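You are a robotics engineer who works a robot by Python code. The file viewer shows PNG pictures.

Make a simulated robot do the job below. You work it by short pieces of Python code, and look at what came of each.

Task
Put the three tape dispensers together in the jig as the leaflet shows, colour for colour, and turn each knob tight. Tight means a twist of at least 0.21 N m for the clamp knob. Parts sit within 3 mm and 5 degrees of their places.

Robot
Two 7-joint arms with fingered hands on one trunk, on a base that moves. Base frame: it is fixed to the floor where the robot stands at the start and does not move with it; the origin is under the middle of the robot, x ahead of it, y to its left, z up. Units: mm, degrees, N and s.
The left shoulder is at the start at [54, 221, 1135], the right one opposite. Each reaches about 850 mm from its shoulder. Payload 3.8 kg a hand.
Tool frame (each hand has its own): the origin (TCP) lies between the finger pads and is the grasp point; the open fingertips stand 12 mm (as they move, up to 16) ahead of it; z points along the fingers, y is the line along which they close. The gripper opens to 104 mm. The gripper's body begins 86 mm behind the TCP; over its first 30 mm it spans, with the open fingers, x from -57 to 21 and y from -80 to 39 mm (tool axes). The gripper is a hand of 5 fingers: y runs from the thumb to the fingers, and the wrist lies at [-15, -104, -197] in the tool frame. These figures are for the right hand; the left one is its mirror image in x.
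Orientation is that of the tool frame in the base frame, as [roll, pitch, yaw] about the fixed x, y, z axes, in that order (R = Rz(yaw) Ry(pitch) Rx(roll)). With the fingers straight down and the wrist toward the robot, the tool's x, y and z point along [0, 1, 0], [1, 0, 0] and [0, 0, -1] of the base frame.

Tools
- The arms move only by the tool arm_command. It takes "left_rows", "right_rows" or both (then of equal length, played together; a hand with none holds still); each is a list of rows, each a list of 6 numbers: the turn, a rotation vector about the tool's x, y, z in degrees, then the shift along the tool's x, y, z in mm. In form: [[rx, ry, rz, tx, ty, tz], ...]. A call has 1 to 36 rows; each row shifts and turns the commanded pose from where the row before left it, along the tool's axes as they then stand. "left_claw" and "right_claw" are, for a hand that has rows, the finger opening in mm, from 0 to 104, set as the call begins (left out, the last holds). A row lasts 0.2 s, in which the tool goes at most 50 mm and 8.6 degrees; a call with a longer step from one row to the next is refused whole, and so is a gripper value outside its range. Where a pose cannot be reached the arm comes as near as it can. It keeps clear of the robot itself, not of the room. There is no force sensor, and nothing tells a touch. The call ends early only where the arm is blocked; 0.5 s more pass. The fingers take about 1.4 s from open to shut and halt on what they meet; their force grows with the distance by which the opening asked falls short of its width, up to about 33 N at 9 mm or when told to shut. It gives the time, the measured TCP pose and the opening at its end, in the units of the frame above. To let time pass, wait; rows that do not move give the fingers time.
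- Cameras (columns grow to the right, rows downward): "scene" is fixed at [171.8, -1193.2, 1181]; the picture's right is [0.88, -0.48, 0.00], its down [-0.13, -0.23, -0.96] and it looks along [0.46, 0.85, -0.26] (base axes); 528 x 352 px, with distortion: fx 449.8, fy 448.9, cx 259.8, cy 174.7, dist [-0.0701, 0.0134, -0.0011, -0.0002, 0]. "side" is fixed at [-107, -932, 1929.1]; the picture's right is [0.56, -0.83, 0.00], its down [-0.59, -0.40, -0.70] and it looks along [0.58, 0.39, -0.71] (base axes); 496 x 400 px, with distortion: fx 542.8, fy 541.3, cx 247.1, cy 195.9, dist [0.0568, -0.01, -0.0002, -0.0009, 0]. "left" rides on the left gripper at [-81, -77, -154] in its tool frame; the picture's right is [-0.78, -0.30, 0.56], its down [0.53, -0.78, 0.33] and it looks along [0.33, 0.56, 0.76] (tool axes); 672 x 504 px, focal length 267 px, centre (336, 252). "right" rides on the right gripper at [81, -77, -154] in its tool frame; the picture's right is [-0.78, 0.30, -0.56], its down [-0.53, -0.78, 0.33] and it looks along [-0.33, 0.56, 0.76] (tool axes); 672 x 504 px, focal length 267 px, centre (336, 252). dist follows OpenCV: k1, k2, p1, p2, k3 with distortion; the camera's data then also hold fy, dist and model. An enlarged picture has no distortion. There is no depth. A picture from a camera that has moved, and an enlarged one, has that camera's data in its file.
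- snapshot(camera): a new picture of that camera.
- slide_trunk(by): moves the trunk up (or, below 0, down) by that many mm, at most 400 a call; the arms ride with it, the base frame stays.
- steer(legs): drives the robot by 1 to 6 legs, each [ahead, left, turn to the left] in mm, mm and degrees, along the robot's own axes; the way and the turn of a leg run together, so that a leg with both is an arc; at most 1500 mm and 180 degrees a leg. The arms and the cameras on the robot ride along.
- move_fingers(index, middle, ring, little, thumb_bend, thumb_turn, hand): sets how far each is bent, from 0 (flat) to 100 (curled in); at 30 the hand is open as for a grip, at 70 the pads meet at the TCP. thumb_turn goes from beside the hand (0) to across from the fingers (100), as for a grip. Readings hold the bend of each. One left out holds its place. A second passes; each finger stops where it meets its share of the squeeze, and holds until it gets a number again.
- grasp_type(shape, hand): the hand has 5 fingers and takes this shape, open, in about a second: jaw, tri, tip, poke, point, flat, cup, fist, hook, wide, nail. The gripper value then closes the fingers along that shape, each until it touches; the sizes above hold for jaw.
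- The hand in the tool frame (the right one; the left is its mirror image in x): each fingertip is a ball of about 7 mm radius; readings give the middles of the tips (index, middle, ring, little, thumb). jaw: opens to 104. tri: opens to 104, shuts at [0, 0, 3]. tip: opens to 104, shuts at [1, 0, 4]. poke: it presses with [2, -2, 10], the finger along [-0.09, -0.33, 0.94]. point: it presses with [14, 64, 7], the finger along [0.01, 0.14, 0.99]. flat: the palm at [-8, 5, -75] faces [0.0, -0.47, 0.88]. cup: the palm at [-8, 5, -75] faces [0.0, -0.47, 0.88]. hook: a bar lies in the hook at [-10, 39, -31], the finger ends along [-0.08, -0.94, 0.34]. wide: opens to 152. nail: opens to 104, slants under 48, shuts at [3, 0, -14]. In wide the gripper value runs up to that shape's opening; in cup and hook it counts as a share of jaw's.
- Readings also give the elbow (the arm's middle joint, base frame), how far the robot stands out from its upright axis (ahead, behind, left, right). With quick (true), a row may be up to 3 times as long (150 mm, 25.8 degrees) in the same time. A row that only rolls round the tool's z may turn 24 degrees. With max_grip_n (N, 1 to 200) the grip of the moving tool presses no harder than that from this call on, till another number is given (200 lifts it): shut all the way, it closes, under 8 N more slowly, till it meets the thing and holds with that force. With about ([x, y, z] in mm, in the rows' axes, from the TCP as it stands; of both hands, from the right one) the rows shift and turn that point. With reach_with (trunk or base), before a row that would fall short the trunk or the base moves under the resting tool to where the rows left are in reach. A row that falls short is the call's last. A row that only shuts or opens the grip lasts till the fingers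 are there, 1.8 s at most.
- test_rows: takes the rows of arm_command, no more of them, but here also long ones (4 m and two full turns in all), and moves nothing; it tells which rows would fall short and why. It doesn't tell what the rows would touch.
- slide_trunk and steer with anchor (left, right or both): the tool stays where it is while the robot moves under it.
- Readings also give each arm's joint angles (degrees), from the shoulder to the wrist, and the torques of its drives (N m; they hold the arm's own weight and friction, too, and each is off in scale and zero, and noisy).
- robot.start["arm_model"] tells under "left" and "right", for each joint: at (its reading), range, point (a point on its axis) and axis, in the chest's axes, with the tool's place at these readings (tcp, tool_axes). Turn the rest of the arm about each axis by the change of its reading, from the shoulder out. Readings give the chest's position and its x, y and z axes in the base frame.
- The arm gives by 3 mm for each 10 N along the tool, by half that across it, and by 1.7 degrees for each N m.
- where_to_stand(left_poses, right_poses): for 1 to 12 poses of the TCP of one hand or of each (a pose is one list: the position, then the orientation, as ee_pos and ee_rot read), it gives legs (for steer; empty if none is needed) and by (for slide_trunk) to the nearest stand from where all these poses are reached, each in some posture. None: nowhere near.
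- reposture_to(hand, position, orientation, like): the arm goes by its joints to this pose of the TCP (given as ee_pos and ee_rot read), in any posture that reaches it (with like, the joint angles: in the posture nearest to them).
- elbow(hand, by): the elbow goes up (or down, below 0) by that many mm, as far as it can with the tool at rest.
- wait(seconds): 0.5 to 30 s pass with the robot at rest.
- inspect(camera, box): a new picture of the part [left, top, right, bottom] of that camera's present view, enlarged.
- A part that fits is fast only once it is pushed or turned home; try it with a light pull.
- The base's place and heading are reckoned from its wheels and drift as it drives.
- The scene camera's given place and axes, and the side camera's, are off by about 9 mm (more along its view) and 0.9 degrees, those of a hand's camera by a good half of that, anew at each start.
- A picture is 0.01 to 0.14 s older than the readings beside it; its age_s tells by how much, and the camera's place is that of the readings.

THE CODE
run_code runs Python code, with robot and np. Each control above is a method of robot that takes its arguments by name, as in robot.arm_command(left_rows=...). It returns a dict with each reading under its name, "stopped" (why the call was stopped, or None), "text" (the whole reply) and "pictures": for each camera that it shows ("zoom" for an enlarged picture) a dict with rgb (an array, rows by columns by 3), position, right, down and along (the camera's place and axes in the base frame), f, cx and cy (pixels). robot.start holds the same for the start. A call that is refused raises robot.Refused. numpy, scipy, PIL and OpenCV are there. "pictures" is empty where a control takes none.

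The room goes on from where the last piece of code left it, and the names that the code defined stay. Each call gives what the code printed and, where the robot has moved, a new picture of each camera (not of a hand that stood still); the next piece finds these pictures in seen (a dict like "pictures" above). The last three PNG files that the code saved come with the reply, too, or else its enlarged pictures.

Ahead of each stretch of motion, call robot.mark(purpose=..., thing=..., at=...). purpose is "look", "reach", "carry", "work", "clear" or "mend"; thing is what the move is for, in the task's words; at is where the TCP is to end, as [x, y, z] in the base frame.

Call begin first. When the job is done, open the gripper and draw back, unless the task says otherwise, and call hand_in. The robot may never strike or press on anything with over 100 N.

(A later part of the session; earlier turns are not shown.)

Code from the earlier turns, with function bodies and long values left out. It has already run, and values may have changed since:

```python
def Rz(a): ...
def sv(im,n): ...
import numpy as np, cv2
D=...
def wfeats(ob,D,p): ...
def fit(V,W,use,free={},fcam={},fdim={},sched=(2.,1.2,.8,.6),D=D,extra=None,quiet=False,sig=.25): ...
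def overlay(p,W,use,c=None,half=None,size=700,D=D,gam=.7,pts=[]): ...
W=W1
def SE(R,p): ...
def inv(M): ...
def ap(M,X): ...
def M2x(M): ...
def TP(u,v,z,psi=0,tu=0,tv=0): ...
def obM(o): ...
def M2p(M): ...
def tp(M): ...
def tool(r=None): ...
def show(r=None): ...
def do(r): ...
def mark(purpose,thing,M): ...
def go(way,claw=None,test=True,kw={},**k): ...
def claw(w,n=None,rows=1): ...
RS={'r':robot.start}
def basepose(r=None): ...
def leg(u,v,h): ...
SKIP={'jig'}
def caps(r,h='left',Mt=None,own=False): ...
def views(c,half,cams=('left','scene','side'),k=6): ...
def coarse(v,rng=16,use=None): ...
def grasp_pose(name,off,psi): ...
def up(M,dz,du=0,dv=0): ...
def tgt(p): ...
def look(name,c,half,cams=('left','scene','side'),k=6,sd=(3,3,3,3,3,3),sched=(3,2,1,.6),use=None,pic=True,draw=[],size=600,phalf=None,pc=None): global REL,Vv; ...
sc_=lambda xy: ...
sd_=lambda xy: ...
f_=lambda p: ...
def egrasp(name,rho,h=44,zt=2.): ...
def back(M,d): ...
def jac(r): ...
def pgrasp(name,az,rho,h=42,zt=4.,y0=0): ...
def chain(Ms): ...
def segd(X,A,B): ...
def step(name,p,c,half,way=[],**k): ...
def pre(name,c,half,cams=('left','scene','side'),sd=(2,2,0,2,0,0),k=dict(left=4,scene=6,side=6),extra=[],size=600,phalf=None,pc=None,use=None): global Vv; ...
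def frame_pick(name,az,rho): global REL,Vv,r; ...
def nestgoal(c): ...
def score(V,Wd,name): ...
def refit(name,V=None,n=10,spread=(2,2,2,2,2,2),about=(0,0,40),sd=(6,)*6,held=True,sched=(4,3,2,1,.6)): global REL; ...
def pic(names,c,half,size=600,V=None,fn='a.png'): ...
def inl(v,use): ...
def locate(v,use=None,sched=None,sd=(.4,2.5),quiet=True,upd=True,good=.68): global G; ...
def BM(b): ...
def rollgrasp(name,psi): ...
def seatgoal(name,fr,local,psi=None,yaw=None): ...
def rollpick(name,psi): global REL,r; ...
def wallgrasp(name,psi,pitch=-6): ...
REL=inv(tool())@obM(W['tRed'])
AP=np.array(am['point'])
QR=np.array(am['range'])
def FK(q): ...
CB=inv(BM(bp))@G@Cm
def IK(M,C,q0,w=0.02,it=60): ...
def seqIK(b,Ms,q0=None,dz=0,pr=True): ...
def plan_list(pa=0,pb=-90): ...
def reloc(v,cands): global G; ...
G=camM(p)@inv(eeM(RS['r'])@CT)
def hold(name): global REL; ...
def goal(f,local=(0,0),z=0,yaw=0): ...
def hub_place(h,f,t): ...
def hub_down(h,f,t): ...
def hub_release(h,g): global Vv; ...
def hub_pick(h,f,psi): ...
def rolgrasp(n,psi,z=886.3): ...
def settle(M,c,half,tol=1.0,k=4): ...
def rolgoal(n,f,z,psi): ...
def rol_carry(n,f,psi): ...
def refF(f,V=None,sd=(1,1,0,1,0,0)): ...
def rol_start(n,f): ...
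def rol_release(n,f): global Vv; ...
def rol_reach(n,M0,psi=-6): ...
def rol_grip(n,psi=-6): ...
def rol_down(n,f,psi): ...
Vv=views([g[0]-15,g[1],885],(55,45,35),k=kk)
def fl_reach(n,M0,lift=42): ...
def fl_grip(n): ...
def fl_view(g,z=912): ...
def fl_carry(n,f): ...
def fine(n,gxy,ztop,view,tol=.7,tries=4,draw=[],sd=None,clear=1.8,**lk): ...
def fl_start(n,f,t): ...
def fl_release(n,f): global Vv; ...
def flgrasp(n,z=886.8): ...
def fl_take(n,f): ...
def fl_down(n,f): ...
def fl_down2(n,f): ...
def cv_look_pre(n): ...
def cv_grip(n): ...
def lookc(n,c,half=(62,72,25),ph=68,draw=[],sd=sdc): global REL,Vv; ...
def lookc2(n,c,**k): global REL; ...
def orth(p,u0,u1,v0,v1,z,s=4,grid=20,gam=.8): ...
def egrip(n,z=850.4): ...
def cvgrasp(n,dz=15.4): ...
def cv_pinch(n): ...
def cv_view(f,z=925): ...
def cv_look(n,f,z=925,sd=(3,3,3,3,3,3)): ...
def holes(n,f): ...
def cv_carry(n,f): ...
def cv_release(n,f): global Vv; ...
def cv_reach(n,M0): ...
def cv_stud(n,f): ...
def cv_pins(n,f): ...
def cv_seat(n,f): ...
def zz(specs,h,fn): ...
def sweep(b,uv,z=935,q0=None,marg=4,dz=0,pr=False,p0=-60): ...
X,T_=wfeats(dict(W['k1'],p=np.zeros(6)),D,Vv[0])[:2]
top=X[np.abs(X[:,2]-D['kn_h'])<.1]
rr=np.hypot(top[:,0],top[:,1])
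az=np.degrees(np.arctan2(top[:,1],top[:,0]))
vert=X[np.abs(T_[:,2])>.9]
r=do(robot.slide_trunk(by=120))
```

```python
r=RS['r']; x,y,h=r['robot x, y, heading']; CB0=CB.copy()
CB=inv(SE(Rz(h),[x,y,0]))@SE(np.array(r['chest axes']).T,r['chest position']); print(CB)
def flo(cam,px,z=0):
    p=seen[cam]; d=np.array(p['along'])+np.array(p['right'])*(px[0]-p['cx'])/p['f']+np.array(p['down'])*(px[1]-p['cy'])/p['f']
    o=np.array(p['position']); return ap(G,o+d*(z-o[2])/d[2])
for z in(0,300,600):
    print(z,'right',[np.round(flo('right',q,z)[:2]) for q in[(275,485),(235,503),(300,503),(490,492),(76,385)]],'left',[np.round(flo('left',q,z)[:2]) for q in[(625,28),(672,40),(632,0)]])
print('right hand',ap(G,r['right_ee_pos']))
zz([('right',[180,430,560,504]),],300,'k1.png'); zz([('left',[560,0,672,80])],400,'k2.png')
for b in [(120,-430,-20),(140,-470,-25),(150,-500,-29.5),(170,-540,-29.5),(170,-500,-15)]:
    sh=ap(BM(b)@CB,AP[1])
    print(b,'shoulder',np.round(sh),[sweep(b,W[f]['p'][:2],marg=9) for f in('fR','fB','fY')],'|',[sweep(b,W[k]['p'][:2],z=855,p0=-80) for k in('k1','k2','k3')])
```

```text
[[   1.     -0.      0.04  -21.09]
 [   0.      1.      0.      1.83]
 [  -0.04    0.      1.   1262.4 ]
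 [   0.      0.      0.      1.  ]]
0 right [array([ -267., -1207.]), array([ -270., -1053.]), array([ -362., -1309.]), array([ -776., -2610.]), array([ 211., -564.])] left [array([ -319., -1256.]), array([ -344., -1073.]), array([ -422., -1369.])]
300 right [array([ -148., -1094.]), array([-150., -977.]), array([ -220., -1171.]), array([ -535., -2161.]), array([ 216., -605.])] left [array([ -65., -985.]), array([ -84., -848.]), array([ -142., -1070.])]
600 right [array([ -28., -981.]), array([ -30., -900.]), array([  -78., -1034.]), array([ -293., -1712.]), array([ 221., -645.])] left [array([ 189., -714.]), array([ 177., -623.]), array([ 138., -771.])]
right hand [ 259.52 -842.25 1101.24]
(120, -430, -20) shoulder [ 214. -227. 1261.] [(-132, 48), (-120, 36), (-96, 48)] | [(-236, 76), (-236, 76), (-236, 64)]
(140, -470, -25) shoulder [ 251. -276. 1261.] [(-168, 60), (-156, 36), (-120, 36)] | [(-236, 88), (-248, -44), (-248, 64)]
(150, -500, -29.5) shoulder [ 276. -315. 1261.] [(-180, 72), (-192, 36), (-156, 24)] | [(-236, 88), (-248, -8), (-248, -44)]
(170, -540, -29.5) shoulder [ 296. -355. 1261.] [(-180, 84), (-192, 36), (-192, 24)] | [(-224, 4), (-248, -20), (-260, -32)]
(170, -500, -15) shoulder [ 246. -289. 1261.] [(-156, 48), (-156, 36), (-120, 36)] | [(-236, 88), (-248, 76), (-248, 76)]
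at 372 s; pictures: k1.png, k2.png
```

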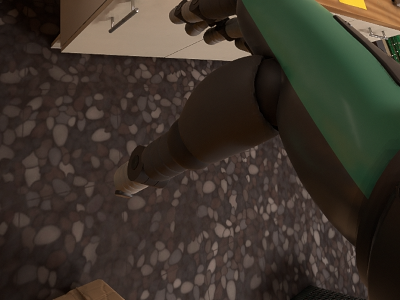

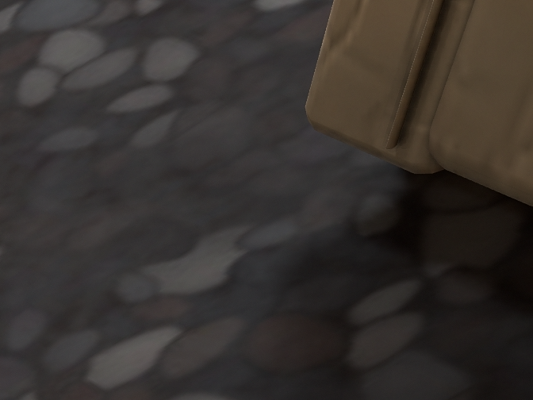

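```python
def kgrasp(n,psi0,dz=1.0):
    o=W[n]['p']; psi=o[3]+18+36*round((psi0-o[3]-18)/36)
    return TP(o[0],o[1],o[2]+D['kn_h']+dz,psi)@SE(np.eye(3),[0,-.5,0])
n,f='k3','fY'
Mg=kgrasp(n,-105); print(tp(Mg))
mark('reach','clamp knob',Mg)
lg=leg(160,-520,-29.5); print(lg)
r=do(robot.steer(legs=[lg]))
v=views([700,-440,880],(180,220,40),cams=('left',),k=3)[0]; v=locate(coarse(v)); print(basepose())
sv(overlay(v,W,[k for k in W if k not in SKIP],c=[700,-440,880],half=220,size=900),'a.png')
print(chain([up(Mg,110,25,-15),up(Mg,16),Mg]))
```

```text
[ 559.67 -391.08  855.21 -104.7     0.      0.  ]
[89.81221327711175, -244.97767855661314, 0.0]
t 374.0 stopped None tool [ 733.49 -507.13 1047.92  -86.12   -0.78    0.68] gap 18.2 elbow [ 503.59 -193.98 1151.07] q [39.8, 57.9, -23.3, 94.3, 88.9, -79.5, -37.8]
coarse [ 9.55  0.   -2.   -0.  ] median score 4.49
located: inl 0.66 n 894 tries 9 tool [ 733.19 -508.51 1048.87  -86.19   -0.87    0.73] minus read [-0.3  -1.38  0.94 -0.07 -0.09  0.05]
[ 150.51 -524.77  -29.5 ]
every row is in reach
at 374 s; pictures: scene, right, left, side, a.png
```

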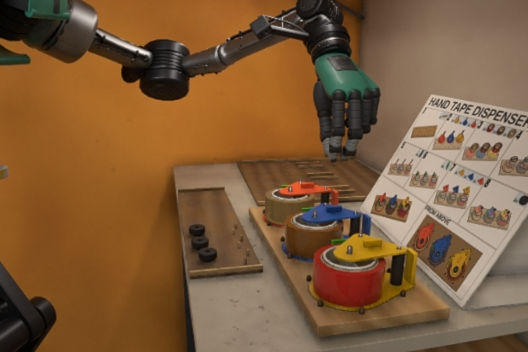

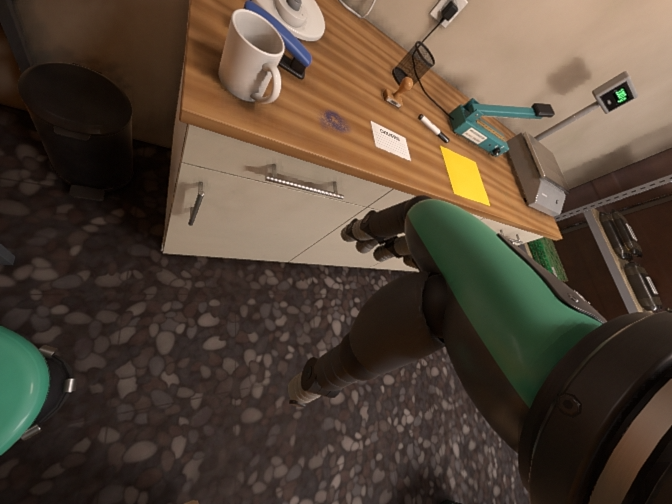

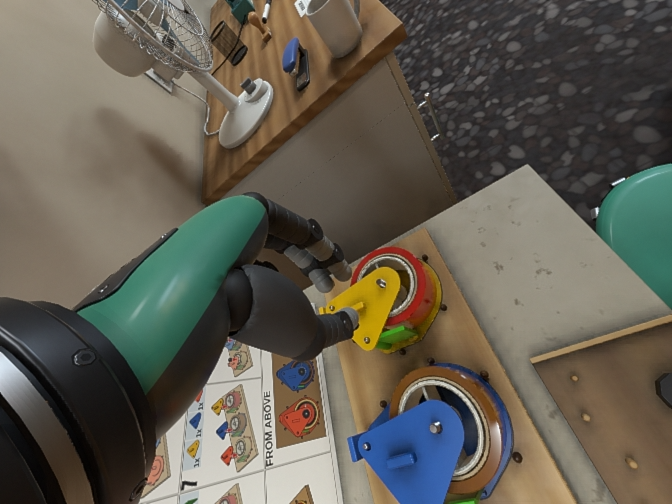

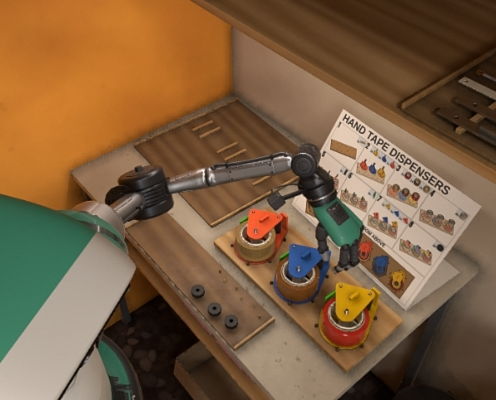

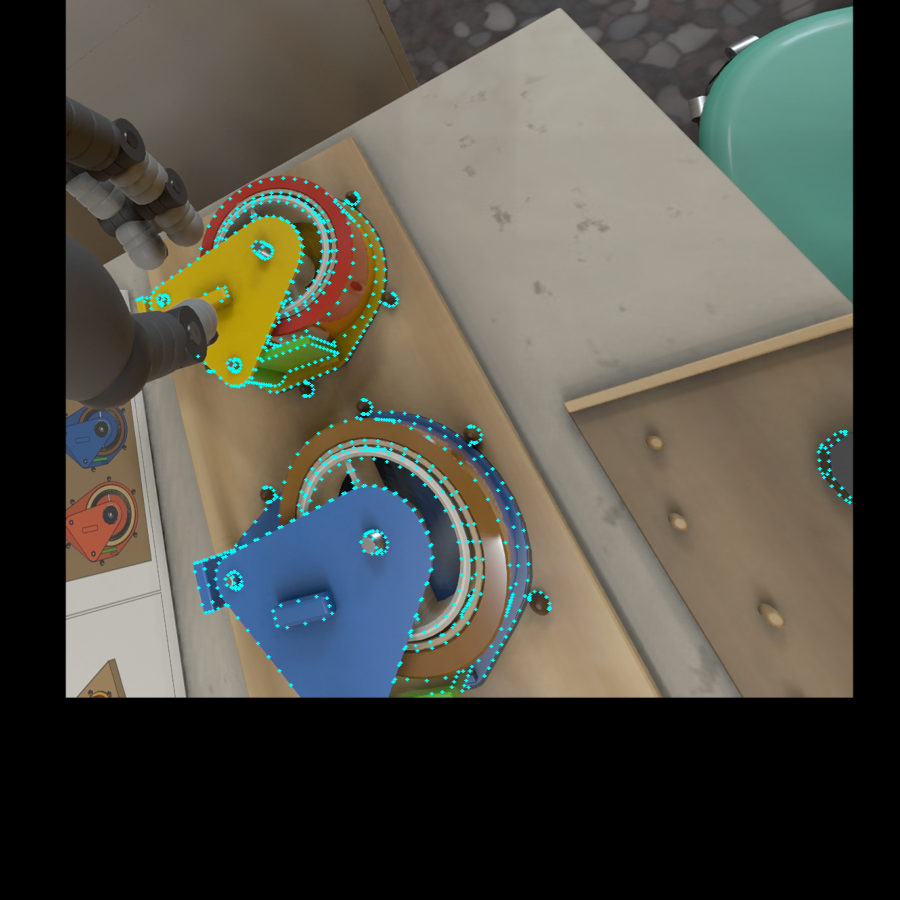

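```python
def k_pre(n):
    global Vv
    c=W[n]['p'][:3]+[0,0,10]
    Vv=views(c,(150,150,40),cams=('left',),k=3)+views(c,(45,45,30),cams=('scene','side'),k=6)
    Vv[0]=locate(Vv[0],use=[k for k in W if k not in SKIP]); 
    _,W2,_=fit(Vv,W,[n],{n:(2,2,0,4,0,0)},sched=(2,1,.6)); W[n]=W2[n]
    pic([n],c,45)
go([up(Mg,110,25,-15),up(Mg,45,2,-1),up(Mg,17)],claw=36,vmax=48,wmax=8,acc=15,blend=22)
k_pre(n); print(RS['r']['left_fingertips'], tp(kgrasp(n,-105)))
```

```text
t 376.4 stopped None tool [ 558.59 -391.62  872.27 -104.6     0.      0.08] gap 35.1 elbow [ 443.74  -99.27 1284.53] q [3.8, 97.6, -42.3, 116.6, 128.3, -34.1, -86.1]
located: inl 0.74 n 294 tries 1 tool [ 559.43 -391.8   871.38 -104.46    0.07    0.08] minus read [ 0.84 -0.18 -0.89  0.13  0.07  0.  ]
 view 0 left n 58 inl 0.93 med 0.12
 view 1 scene n 38 inl 0.82 med 0.13
 view 2 side n 22 inl 0.91 med 0.15
  k3 [ 559.53 -391.5   838.09   21.83    0.      0.  ] sd [0.08 0.11 0.7 ]
[[-9.2, 25.3, 4.3], [8.1, 25.5, 4.9], [25.5, -7.6, -56.3], [35.5, -8.9, -61.9], [0.4, -26.3, 2.7]] [ 559.65 -391.02  855.21 -104.17    0.      0.  ]
at 376 s; pictures: scene, left, side, a.png
```

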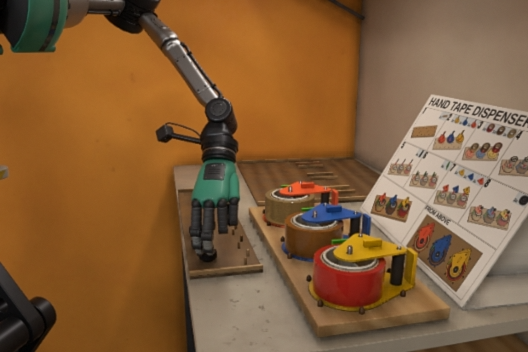

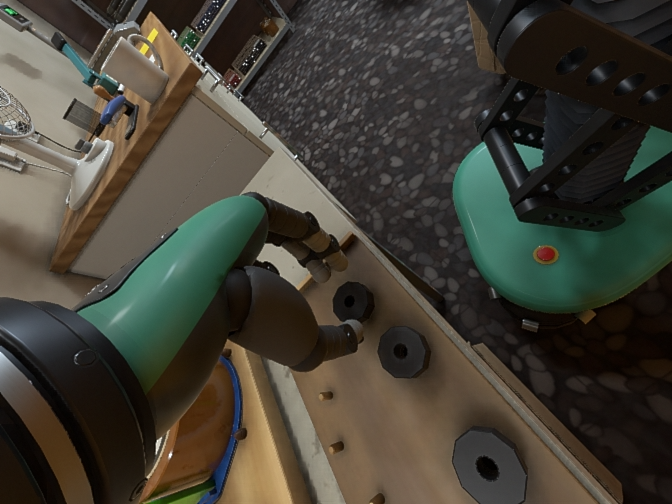

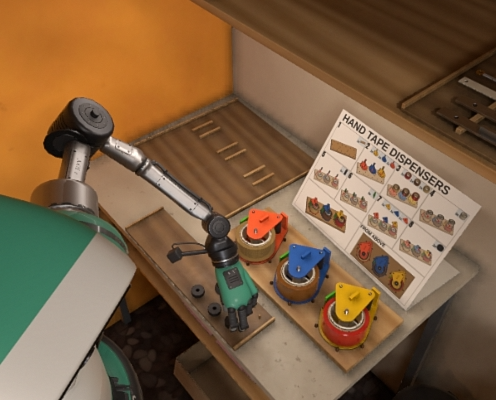

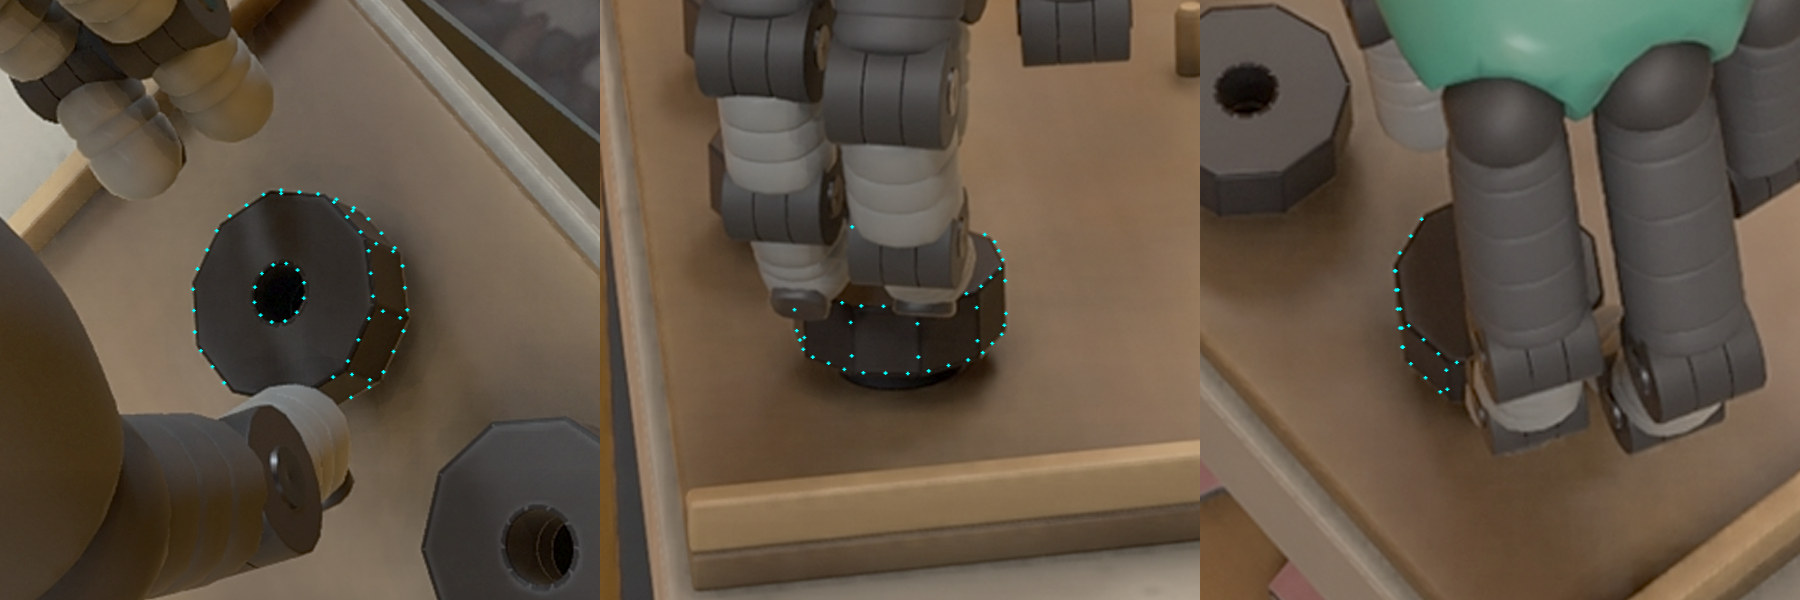

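```python
zz([('left',[445,425,535,504]),('left',[365,315,445,390])],500,'k1.png')
def k_look(n,extra=[],half=45,sd=(2,2,2,4,3,3)):
    """measure the held knob in the world and in the hand"""
    global Vv,REL
    W[n]=dict(W[n],p=M2p(tool()@REL)); c=W[n]['p'][:3]+[0,0,8]
    Vv=views(c+[0,0,-10],(110,110,40),cams=('left',),k=4)+views(c,(45,45,30),cams=('scene','side'),k=6)
    Vv[0]=locate(Vv[0],use=[k for k in W if k not in SKIP and k!=n]); W[n]=dict(W[n],p=M2p(tool()@REL))
    V2,W2,_=fit(Vv,W,[n]+extra,{n:sd},sched=(3,2,1,.6)); W[n]=W2[n]
    R2=inv(tool())@obM(W[n]); print('moved in hand',M2x(inv(REL)@R2)); REL=R2; s=score(Vv,W,n)
    print('score %.2f'%s,'knob top in tool',ap(REL,[0,0,D['kn_h']]),'tips',RS['r']['left_fingertips'][:2],RS['r']['left_fingertips'][4])
    pic([n]+extra,c,half); return s
Mg=kgrasp(n,-105,dz=.2)
go([up(Mg,5),Mg],vmax=7,acc=3.5,blend=2)
claw(14,7,rows=3); hold(n); k_look(n)
```

```text
t 377.7 stopped None tool [ 559.32 -390.99  854.98 -104.46    0.07    0.08] gap 35.1 elbow [ 444.35 -100.18 1266.49] q [3.0, 94.8, -42.5, 114.6, 126.1, -34.1, -86.1]
t 379.1 stopped None tool [ 559.48 -390.84  855.18 -104.46    0.07    0.08] gap 26.0 elbow [ 443.1   -99.09 1270.39] q [3.0, 94.8, -42.5, 114.7, 126.1, -34.1, -86.1]
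located: inl 0.92 n 170 tries 1 tool [ 559.23 -390.82  855.33 -104.5     0.03    0.06] minus read [-0.25  0.02  0.16 -0.04 -0.04 -0.02]
 view 0 left n 50 inl 0.96 med 0.06
 view 1 scene n 15 inl 0.80 med 0.11
 view 2 side n 19 inl 0.68 med 0.12
  k3 [ 559.46 -392.02  838.84   24.87    0.35    1.36] sd [0.22 0.31 0.19 1.03 1.06 0.81]
moved in hand [ 0.9   1.11  3.08 -0.02 -0.56  0.59]
score 0.73 knob top in tool [0.92 1.1  0.37] tips [[-9.1, 20.6, 3.3], [9.1, 20.1, 3.9]] [0.9, -19.9, 3.0]
at 379 s; pictures: scene, left, side, k1.png, a.png
```

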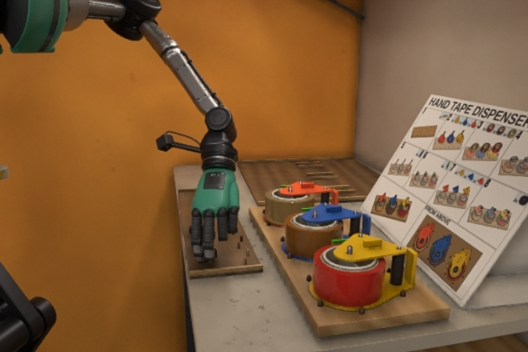

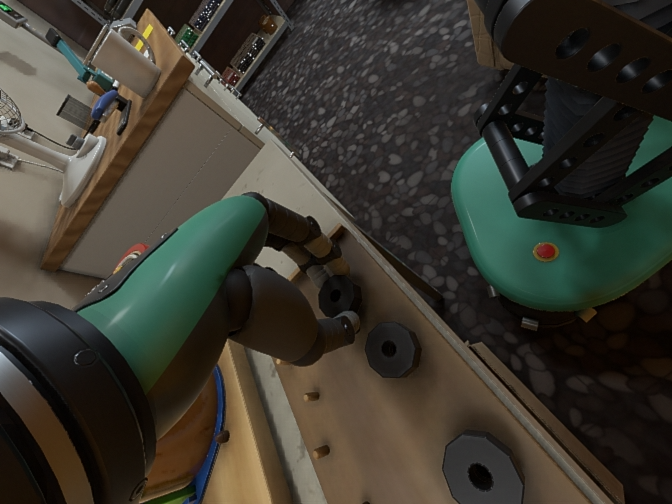

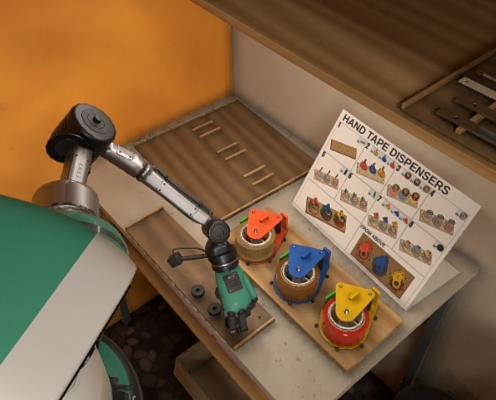

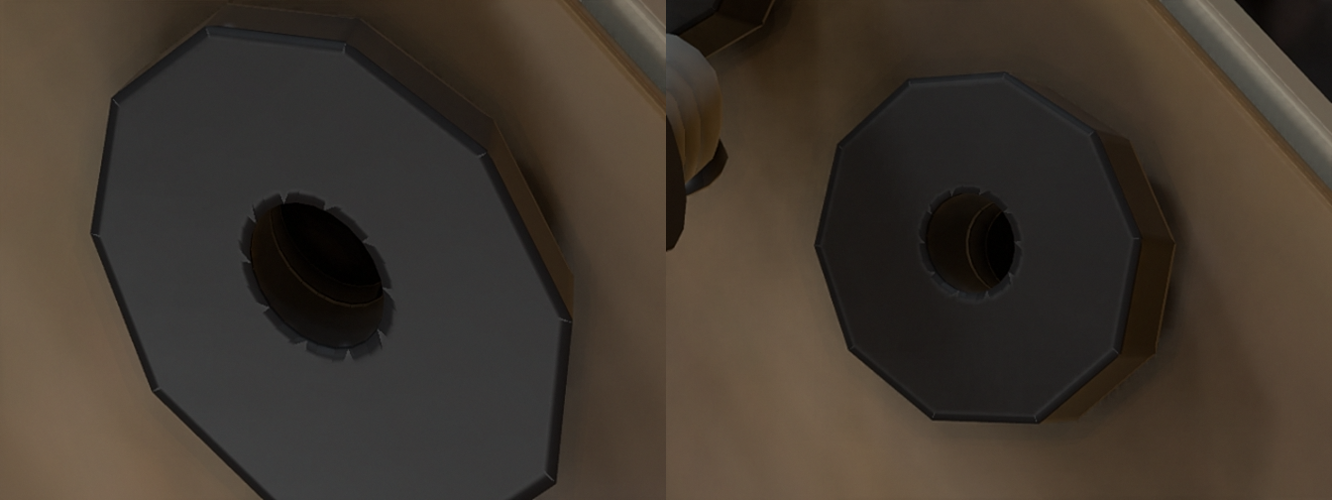

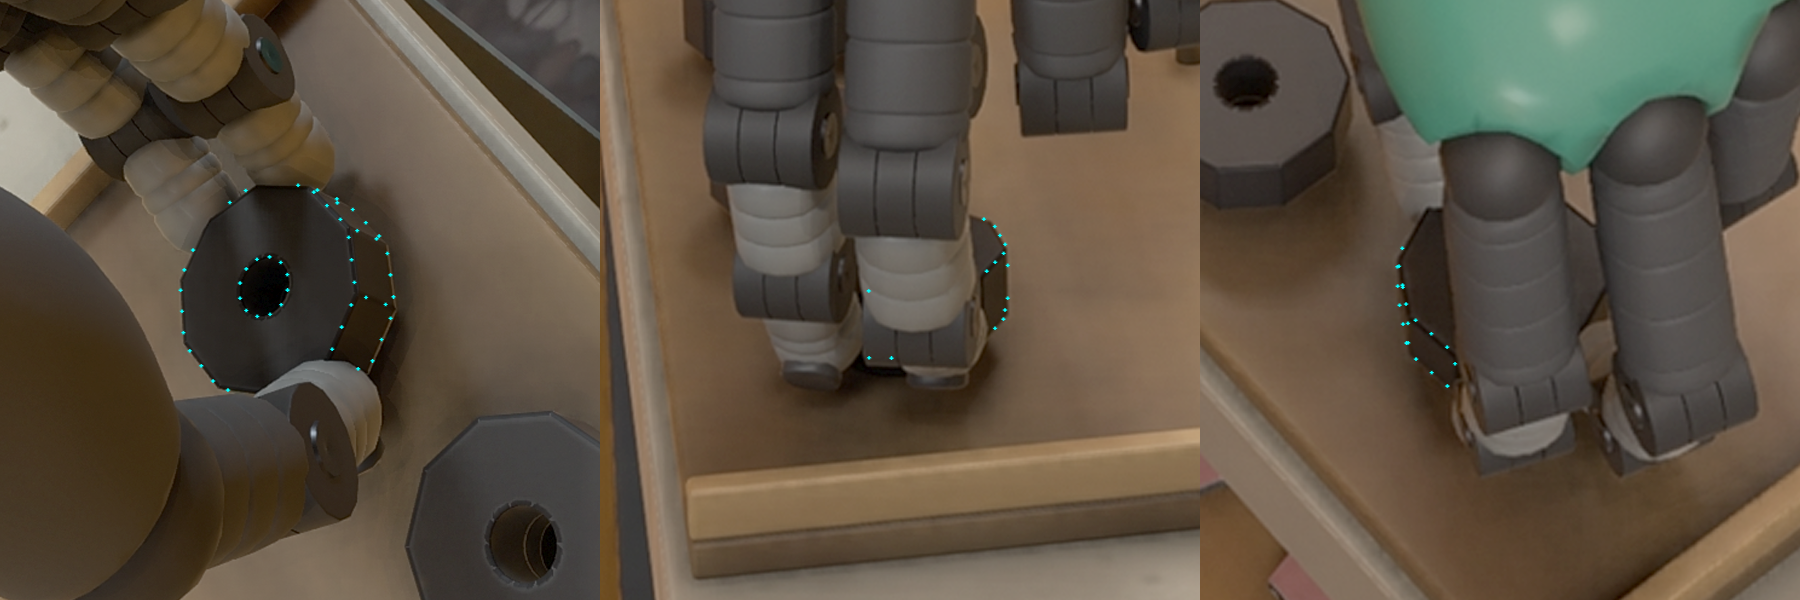

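```python
def stud(f): return ap(obM(W[f]),[0,0,D['stud_h']])
def testway(Ms):
    Ms=[tool()]+Ms; return robot.test_rows(left_rows=[list(M2x(inv(a)@b)) for a,b in zip(Ms[:-1],Ms[1:])])['text']
for f_ in('fY','fB','fR'):
  s_=stud(f_)
  for p0 in(24,60,96):
    Ms=[up(tool(),40),TP(s_[0]-80,s_[1],980,(p0-104)/2),TP(s_[0],s_[1],940,p0)]+[TP(s_[0],s_[1],940,p0-24*i) for i in range(1,13)]
    print(f_,p0,testway(Ms)[:330].replace('\n',' | '))
```

```text
fY 24 left hand would fall short: row 12, 13, 14, 15 (row 12: the arm is stretched; short by 1.0 mm and 15.0 degrees; another posture of the arm reaches the last pose; with reach_with the robot looks for a place from which the rows are in reach) | left fingertips at the last pose, as now bent (base frame): [[571.0, -721.0, 933.0], [553.
fY 60 left hand would fall short: row 13, 14, 15 (row 13: the arm is stretched; short by 1.0 mm and 3.0 degrees; another posture of the arm reaches the last pose; with reach_with the robot looks for a place from which the rows are in reach) | left fingertips at the last pose, as now bent (base frame): [[558.0, -717.0, 932.0], [542.0, -7
fY 96 left hand would fall short: row 15 (row 15: the arm is stretched; short by 3.0 mm and 12.0 degrees; the last pose is in reach with the trunk moved by -150.0 mm; with reach_with the robot looks for a place from which the rows are in reach) | left fingertips at the last pose, as now bent (base frame): [[545.0, -722.0, 932.0], [537.0
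fB 24 left hand would fall short: row 14, 15 (row 14: joint 6, 7 at its end (1 is at the shoulder); short by 1.0 mm and 22.0 degrees; another posture of the arm reaches the last pose; with reach_with the robot looks for a place from which the rows are in reach) | left fingertips at the last pose, as now bent (base frame): [[611.0, -577.
fB 60 left hand would fall short: row 15 (row 15: joint 6, 7 at its end (1 is at the shoulder); short by 2.0 mm and 10.0 degrees; another posture of the arm reaches the last pose; with reach_with the robot looks for a place from which the rows are in reach) | left fingertips at the last pose, as now bent (base frame): [[598.0, -574.0, 9
fB 96 every row is in reach | left fingertips at the last pose, as now bent (base frame): [[585.0, -578.0, 933.0], [577.0, -594.0, 933.0], [593.0, -621.0, 1000.0], [589.0, -631.0, 1005.0], [617.0, -605.0, 934.0]]
fR 24 left hand would fall short: row 13, 14, 15 (row 13: joint 6, 7 at its end (1 is at the shoulder); short by 2.0 mm and 16.0 degrees; another posture of the arm reaches the last pose; with reach_with the robot looks for a place from which the rows are in reach) | left fingertips at the last pose, as now bent (base frame): [[651.0, -
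fR 60 left hand would fall short: row 14, 15 (row 14: joint 6, 7 at its end (1 is at the shoulder); short by 2.0 mm and 4.0 degrees; another posture of the arm reaches the last pose; with reach_with the robot looks for a place from which the rows are in reach) | left fingertips at the last pose, as now bent (base frame): [[638.0, -428.0
fR 96 every row is in reach | left fingertips at the last pose, as now bent (base frame): [[625.0, -433.0, 933.0], [617.0, -449.0, 933.0], [633.0, -476.0, 1000.0], [629.0, -486.0, 1005.0], [656.0, -460.0, 934.0]]
at 379 s; pictures: scene, side
```

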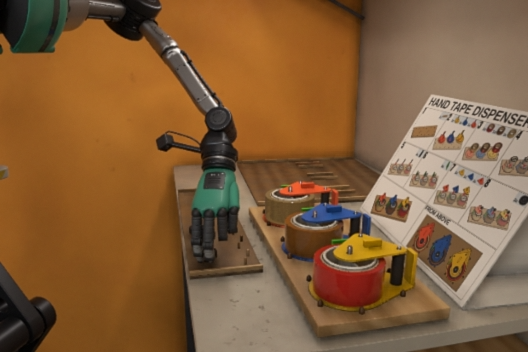

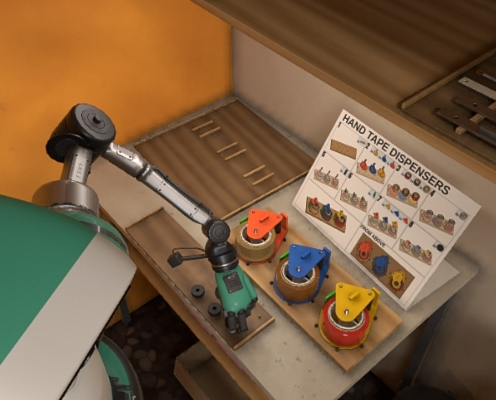

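```python
def kpose(f,z,psi):
    """tool pose that puts the held knob upright on the stud's axis, bottom at z, with the hand near heading psi"""
    s=stud(f); p=M2p(tool()@REL); yaw=p[3]+psi-tp(tool())[3]
    return tgt([s[0],s[1],z,yaw,0,0])
def k_carry(n,f,psi=60):
    M=tool(); a=tp(M); s=stud(f); Me=kpose(f,s[2]+5,psi)
    mark('carry','clamp knob',kpose(f,s[2]-2,psi))
    mid=TP(a[0]+.35*(s[0]-a[0]),a[1]+.35*(s[1]-a[1]),958,a[3]+.45*(psi-a[3]))
    way=[up(M,20),mid,up(kpose(f,s[2]+5,psi-3),14),Me]; print(chain(way))
    go(way,vmax=45,wmax=8.3,acc=14,blend=22)
    s_=k_look(n,extra=[f]); print('knob minus stud',W[n]['p'][:3]-stud(f),'tilt',W[n]['p'][4:]); return s_
k_carry(n,f,60)
```

```text
every row is in reach
t 386.6 stopped None tool [ 742.72 -564.69  944.54   60.      0.94    0.58] gap 26.5 elbow [ 573.29 -352.78 1238.35] q [88.3, 32.9, -104.8, 78.6, 65.1, -100.7, 136.9]
located: inl 0.73 n 786 tries 1 tool [ 742.91 -566.42  943.97   60.02    0.78    0.58] minus read [ 0.19 -1.73 -0.57  0.02 -0.16  0.  ]
 view 0 left n 119 inl 0.84 med 0.14
 view 1 scene n 55 inl 0.80 med 0.14
 view 2 side n 46 inl 0.91 med 0.10
  k3 [ 742.54 -564.25  927.45 -170.02    0.26   -0.59] sd [0.19 0.24 0.16 0.91 0.8  0.7 ]
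moved in hand [-0.13  0.03  0.6   0.17 -0.74 -0.04]
score 0.76 knob top in tool [1.51 1.54 0.43] tips [[-9.0, 18.9, 4.3], [9.1, 20.1, 3.9]] [0.9, -19.9, 3.0]
knob minus stud [ 0.02 -0.99  5.63] tilt [ 0.26 -0.59]
at 387 s; pictures: scene, left, side, a.png
```

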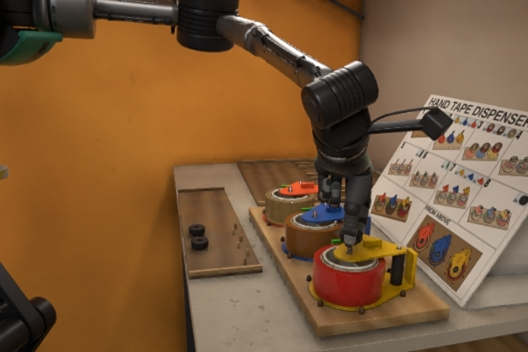

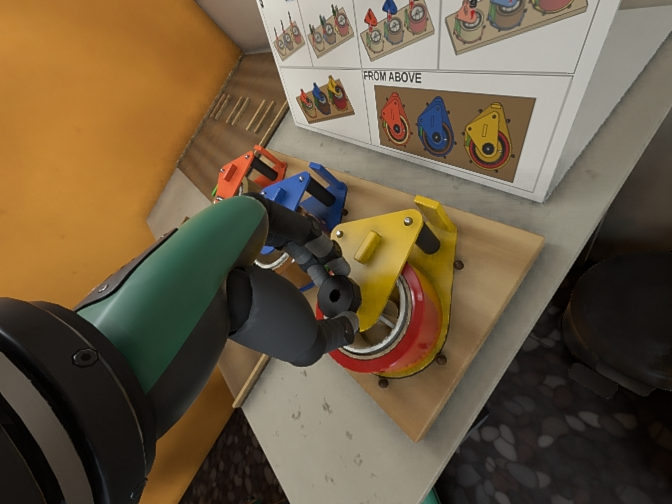

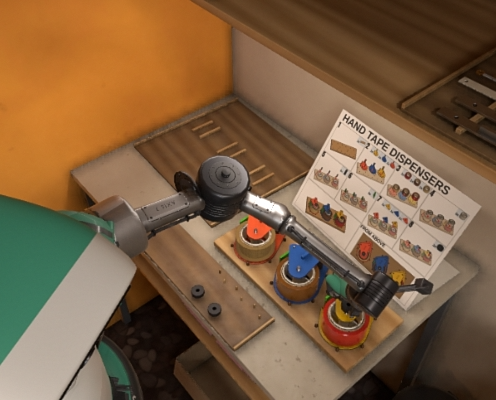

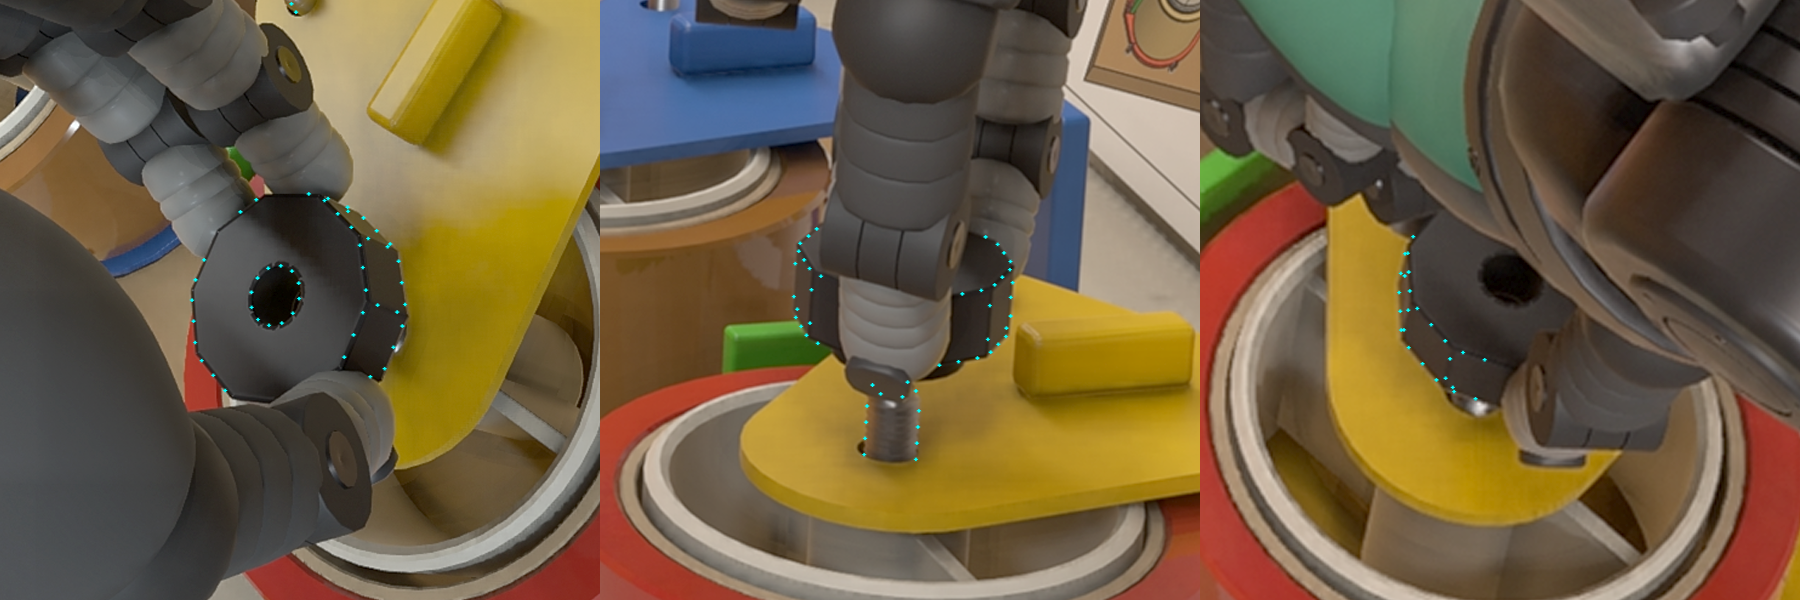

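```python
def k_align(n,f,tol=.6):
    for i in range(4):
        refF(f); e=W[n]['p'][:3]-stud(f); m=np.hypot(*e[:2]); print('knob minus stud',e,'tilt',W[n]['p'][4:])
        if m<tol and e[2]<6: return e
        dz=min(0,1.6-e[2])*(.75 if i==0 else 1)
        go([up(tool(),dz,*(-e[:2]*(.85 if m>1.5 else 1)))],vmax=4,acc=3); assert k_look(n,extra=[f])>.5
    raise Exception('not aligned')
e=k_align(n,f); print(RS['r']['left_joint torques'])
```

```text
view 0 left n 70 inl 0.74 med 0.16
 view 1 scene n 19 inl 0.74 med 0.11
 view 2 side n 22 inl 0.95 med 0.05
  fY [ 742.53 -563.31  853.16   -1.03    0.      0.  ] sd [0.09 0.12 0.12]
knob minus stud [ 0.01 -0.95  5.63] tilt [ 0.26 -0.59]
t 387.5 stopped None tool [ 742.8  -566.04  940.67   60.02    0.78    0.58] gap 26.7 elbow [ 575.04 -354.73 1236.09] q [88.0, 32.8, -104.9, 78.2, 64.9, -100.4, 136.9]
located: inl 0.72 n 815 tries 1 tool [ 743.32 -565.87  940.82   60.05    0.81    0.66] minus read [0.52 0.17 0.15 0.03 0.03 0.08]
 view 0 left n 117 inl 0.85 med 0.13
 view 1 scene n 48 inl 0.81 med 0.16
 view 2 side n 48 inl 0.96 med 0.07
  k3 [ 743.09 -563.77  924.28 -168.97    0.43   -0.56] sd [0.2  0.25 0.17 0.87 0.86 0.74]
moved in hand [-0.13  0.07  1.02 -0.15  0.1  -0.03]
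score 0.77 knob top in tool [1.32 1.52 0.45] tips [[-9.0, 18.9, 4.3], [9.1, 20.1, 3.9]] [-0.3, -19.8, 2.5]
 view 0 left n 70 inl 0.73 med 0.13
 view 1 scene n 13 inl 0.85 med 0.09
 view 2 side n 23 inl 1.00 med 0.08
  fY [ 742.53 -563.34  853.16   -1.      0.      0.  ] sd [0.09 0.11 0.12]
knob minus stud [ 0.56 -0.43  2.46] tilt [ 0.43 -0.56]
t 387.9 stopped None tool [ 744.1  -565.34  939.82   60.05    0.81    0.66] gap 26.7 elbow [ 573.81 -356.03 1237.3 ] q [88.0, 32.9, -104.9, 78.3, 64.8, -100.3, 136.8]
located: inl 0.71 n 801 tries 1 tool [ 743.49 -565.79  940.29   60.03    0.8     0.64] minus read [-0.62 -0.44  0.47 -0.02 -0.01 -0.02]
 view 0 left n 114 inl 0.82 med 0.13
 view 1 scene n 49 inl 0.80 med 0.15
 view 2 side n 48 inl 0.96 med 0.07
  k3 [ 743.32 -563.57  923.7  -168.96    0.67   -0.63] sd [0.2  0.26 0.17 0.92 0.86 0.7 ]
moved in hand [-0.23  0.1   0.03 -0.08 -0.1  -0.04]
score 0.75 knob top in tool [1.3  1.58 0.5 ] tips [[-9.0, 18.9, 4.3], [9.1, 20.1, 3.9]] [-0.3, -19.8, 2.5]
 view 0 left n 70 inl 0.70 med 0.16
 view 1 scene n 13 inl 0.85 med 0.11
 view 2 side n 22 inl 1.00 med 0.06
  fY [ 742.51 -563.33  853.16   -1.01    0.      0.  ] sd [0.1  0.12 0.12]
knob minus stud [ 0.81 -0.23  1.88] tilt [ 0.67 -0.63]
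t 388.3 stopped None tool [ 743.58 -565.76  939.89   60.03    0.8     0.64] gap 26.7 elbow [ 573.14 -356.37 1237.66] q [87.9, 32.9, -104.9, 78.2, 64.8, -100.3, 136.8]
located: inl 0.72 n 811 tries 1 tool [ 743.66 -565.13  939.93   60.01    0.8     0.64] minus read [ 0.08  0.63  0.04 -0.02  0.    0.01]
 view 0 left n 113 inl 0.84 med 0.12
 view 1 scene n 48 inl 0.79 med 0.17
 view 2 side n 49 inl 0.96 med 0.07
  k3 [ 743.45 -562.91  923.36 -168.98    0.74   -0.51] sd [0.22 0.28 0.17 0.9  0.96 0.78]
moved in hand [-0.09 -0.1  -0.01  0.04 -0.01  0.02]
score 0.76 knob top in tool [1.3  1.57 0.47] tips [[-9.0, 18.9, 4.3], [9.1, 20.1, 3.9]] [-0.3, -19.8, 2.5]
 view 0 left n 70 inl 0.74 med 0.12
 view 1 scene n 12 inl 0.83 med 0.08
 view 2 side n 23 inl 1.00 med 0.06
  fY [ 742.54 -563.28  853.16   -1.04    0.      0.  ] sd [0.1  0.11 0.12]
knob minus stud [0.92 0.38 1.54] tilt [ 0.74 -0.51]
t 388.8 stopped None tool [ 742.67 -563.85  939.42   60.01    0.8     0.64] gap 26.7 elbow [ 575.28 -354.61 1236.71] q [87.9, 33.0, -104.9, 78.6, 64.8, -100.5, 137.1]
located: inl 0.73 n 800 tries 1 tool [ 742.59 -565.11  939.24   60.02    0.82    0.67] minus read [-0.09 -1.26 -0.18  0.01  0.02  0.02]
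 view 0 left n 116 inl 0.84 med 0.12
 view 1 scene n 48 inl 0.83 med 0.15
 view 2 side n 46 inl 0.91 med 0.05
  k3 [ 742.32 -562.99  922.66 -168.55    0.41   -0.41] sd [0.2  0.24 0.17 0.92 0.81 0.7 ]
moved in hand [ 0.33 -0.14  0.42  0.07  0.09 -0.01]
score 0.76 knob top in tool [1.33 1.55 0.49] tips [[-9.0, 18.9, 4.3], [9.1, 20.1, 3.9]] [-0.3, -19.8, 2.5]
Traceback (most recent call last):
  File "code180", line 8, in <module>
    e=k_align(n,f); print(RS['r']['left_joint torques'])
  File "code180", line 7, in k_align
    raise Exception('not aligned')
Exception: not aligned
at 389 s; pictures: scene, left, side, a.png
```

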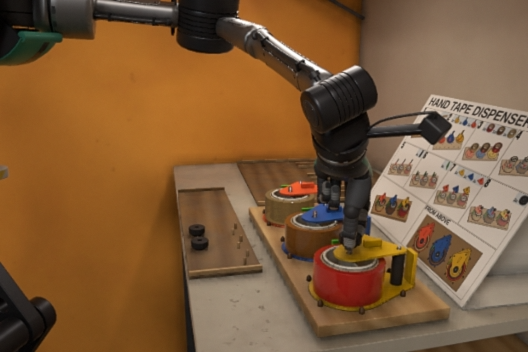

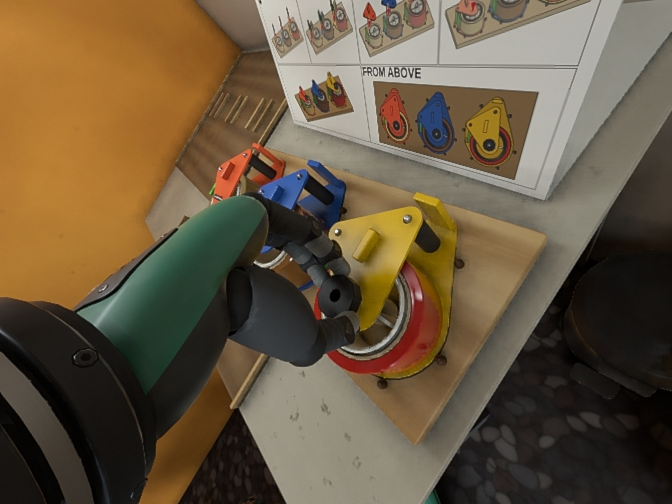

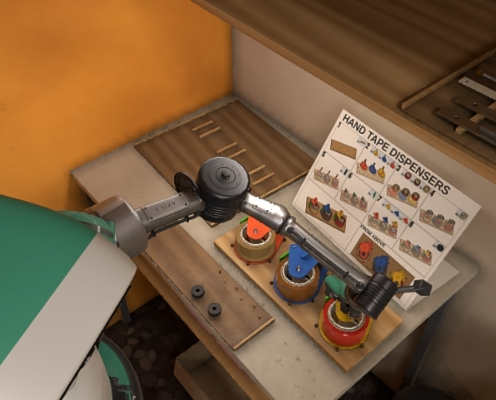

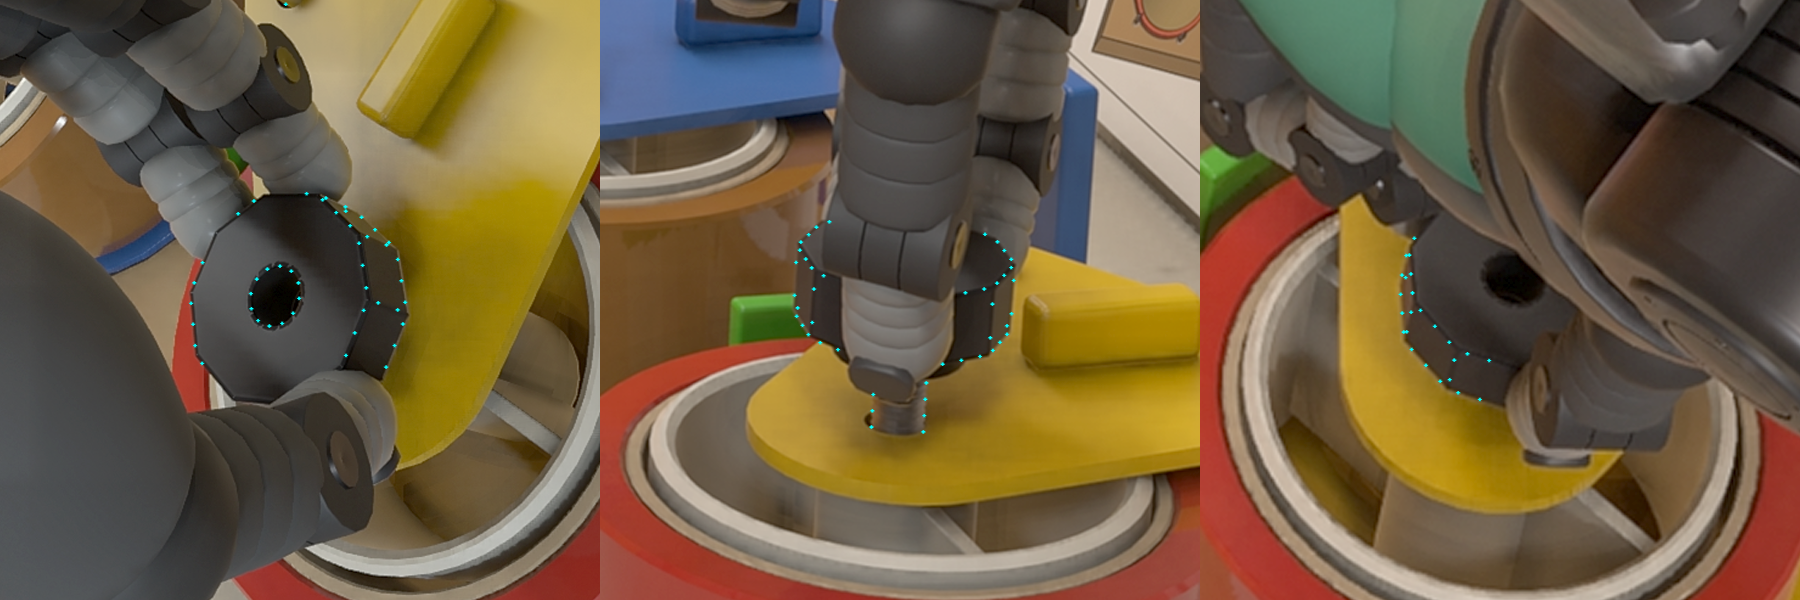

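```python
t0=np.array(RS['r']['left_joint torques']); print(t0)
go([up(tool(),-4.2)],vmax=2.5,acc=2); k_look(n,extra=[f]); refF(f)
print('knob minus stud',W[n]['p'][:3]-stud(f),'tilt',W[n]['p'][4:]); print(np.array(RS['r']['left_joint torques'])-t0)
```

```text
[16.12  0.25  7.49 -0.59 -0.45 -0.74 -0.09]
t 389.8 stopped None tool [ 743.09 -567.27  933.25   60.02    0.82    0.67] gap 26.7 elbow [ 572.27 -356.77 1232.08] q [87.3, 32.6, -105.0, 77.9, 64.5, -99.9, 137.1]
located: inl 0.70 n 858 tries 1 tool [ 742.78 -565.51  934.83   60.05    0.79    0.63] minus read [-0.31  1.76  1.59  0.02 -0.03 -0.04]
 view 0 left n 112 inl 0.83 med 0.13
 view 1 scene n 45 inl 0.80 med 0.16
 view 2 side n 52 inl 0.87 med 0.08
  k3 [ 742.61 -563.34  918.29 -169.1     0.39   -0.48] sd [0.22 0.28 0.18 0.89 0.9  0.74]
moved in hand [-0.01  0.03 -0.57 -0.1  -0.04  0.04]
score 0.75 knob top in tool [1.28 1.63 0.45] tips [[-9.0, 18.9, 4.3], [9.1, 20.1, 3.9]] [-0.3, -19.8, 2.5]
 view 0 left n 70 inl 0.74 med 0.15
 view 1 scene n 10 inl 0.80 med 0.10
 view 2 side n 24 inl 0.96 med 0.07
  fY [ 742.56 -563.3   853.16   -1.05    0.      0.  ] sd [0.1  0.11 0.12]
knob minus stud [ 0.06 -0.04 -3.53] tilt [ 0.39 -0.48]
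[-0.64 -0.59 -0.21 -0.2  -0.09  0.06  0.  ]
at 390 s; pictures: scene, left, side, a.png
```

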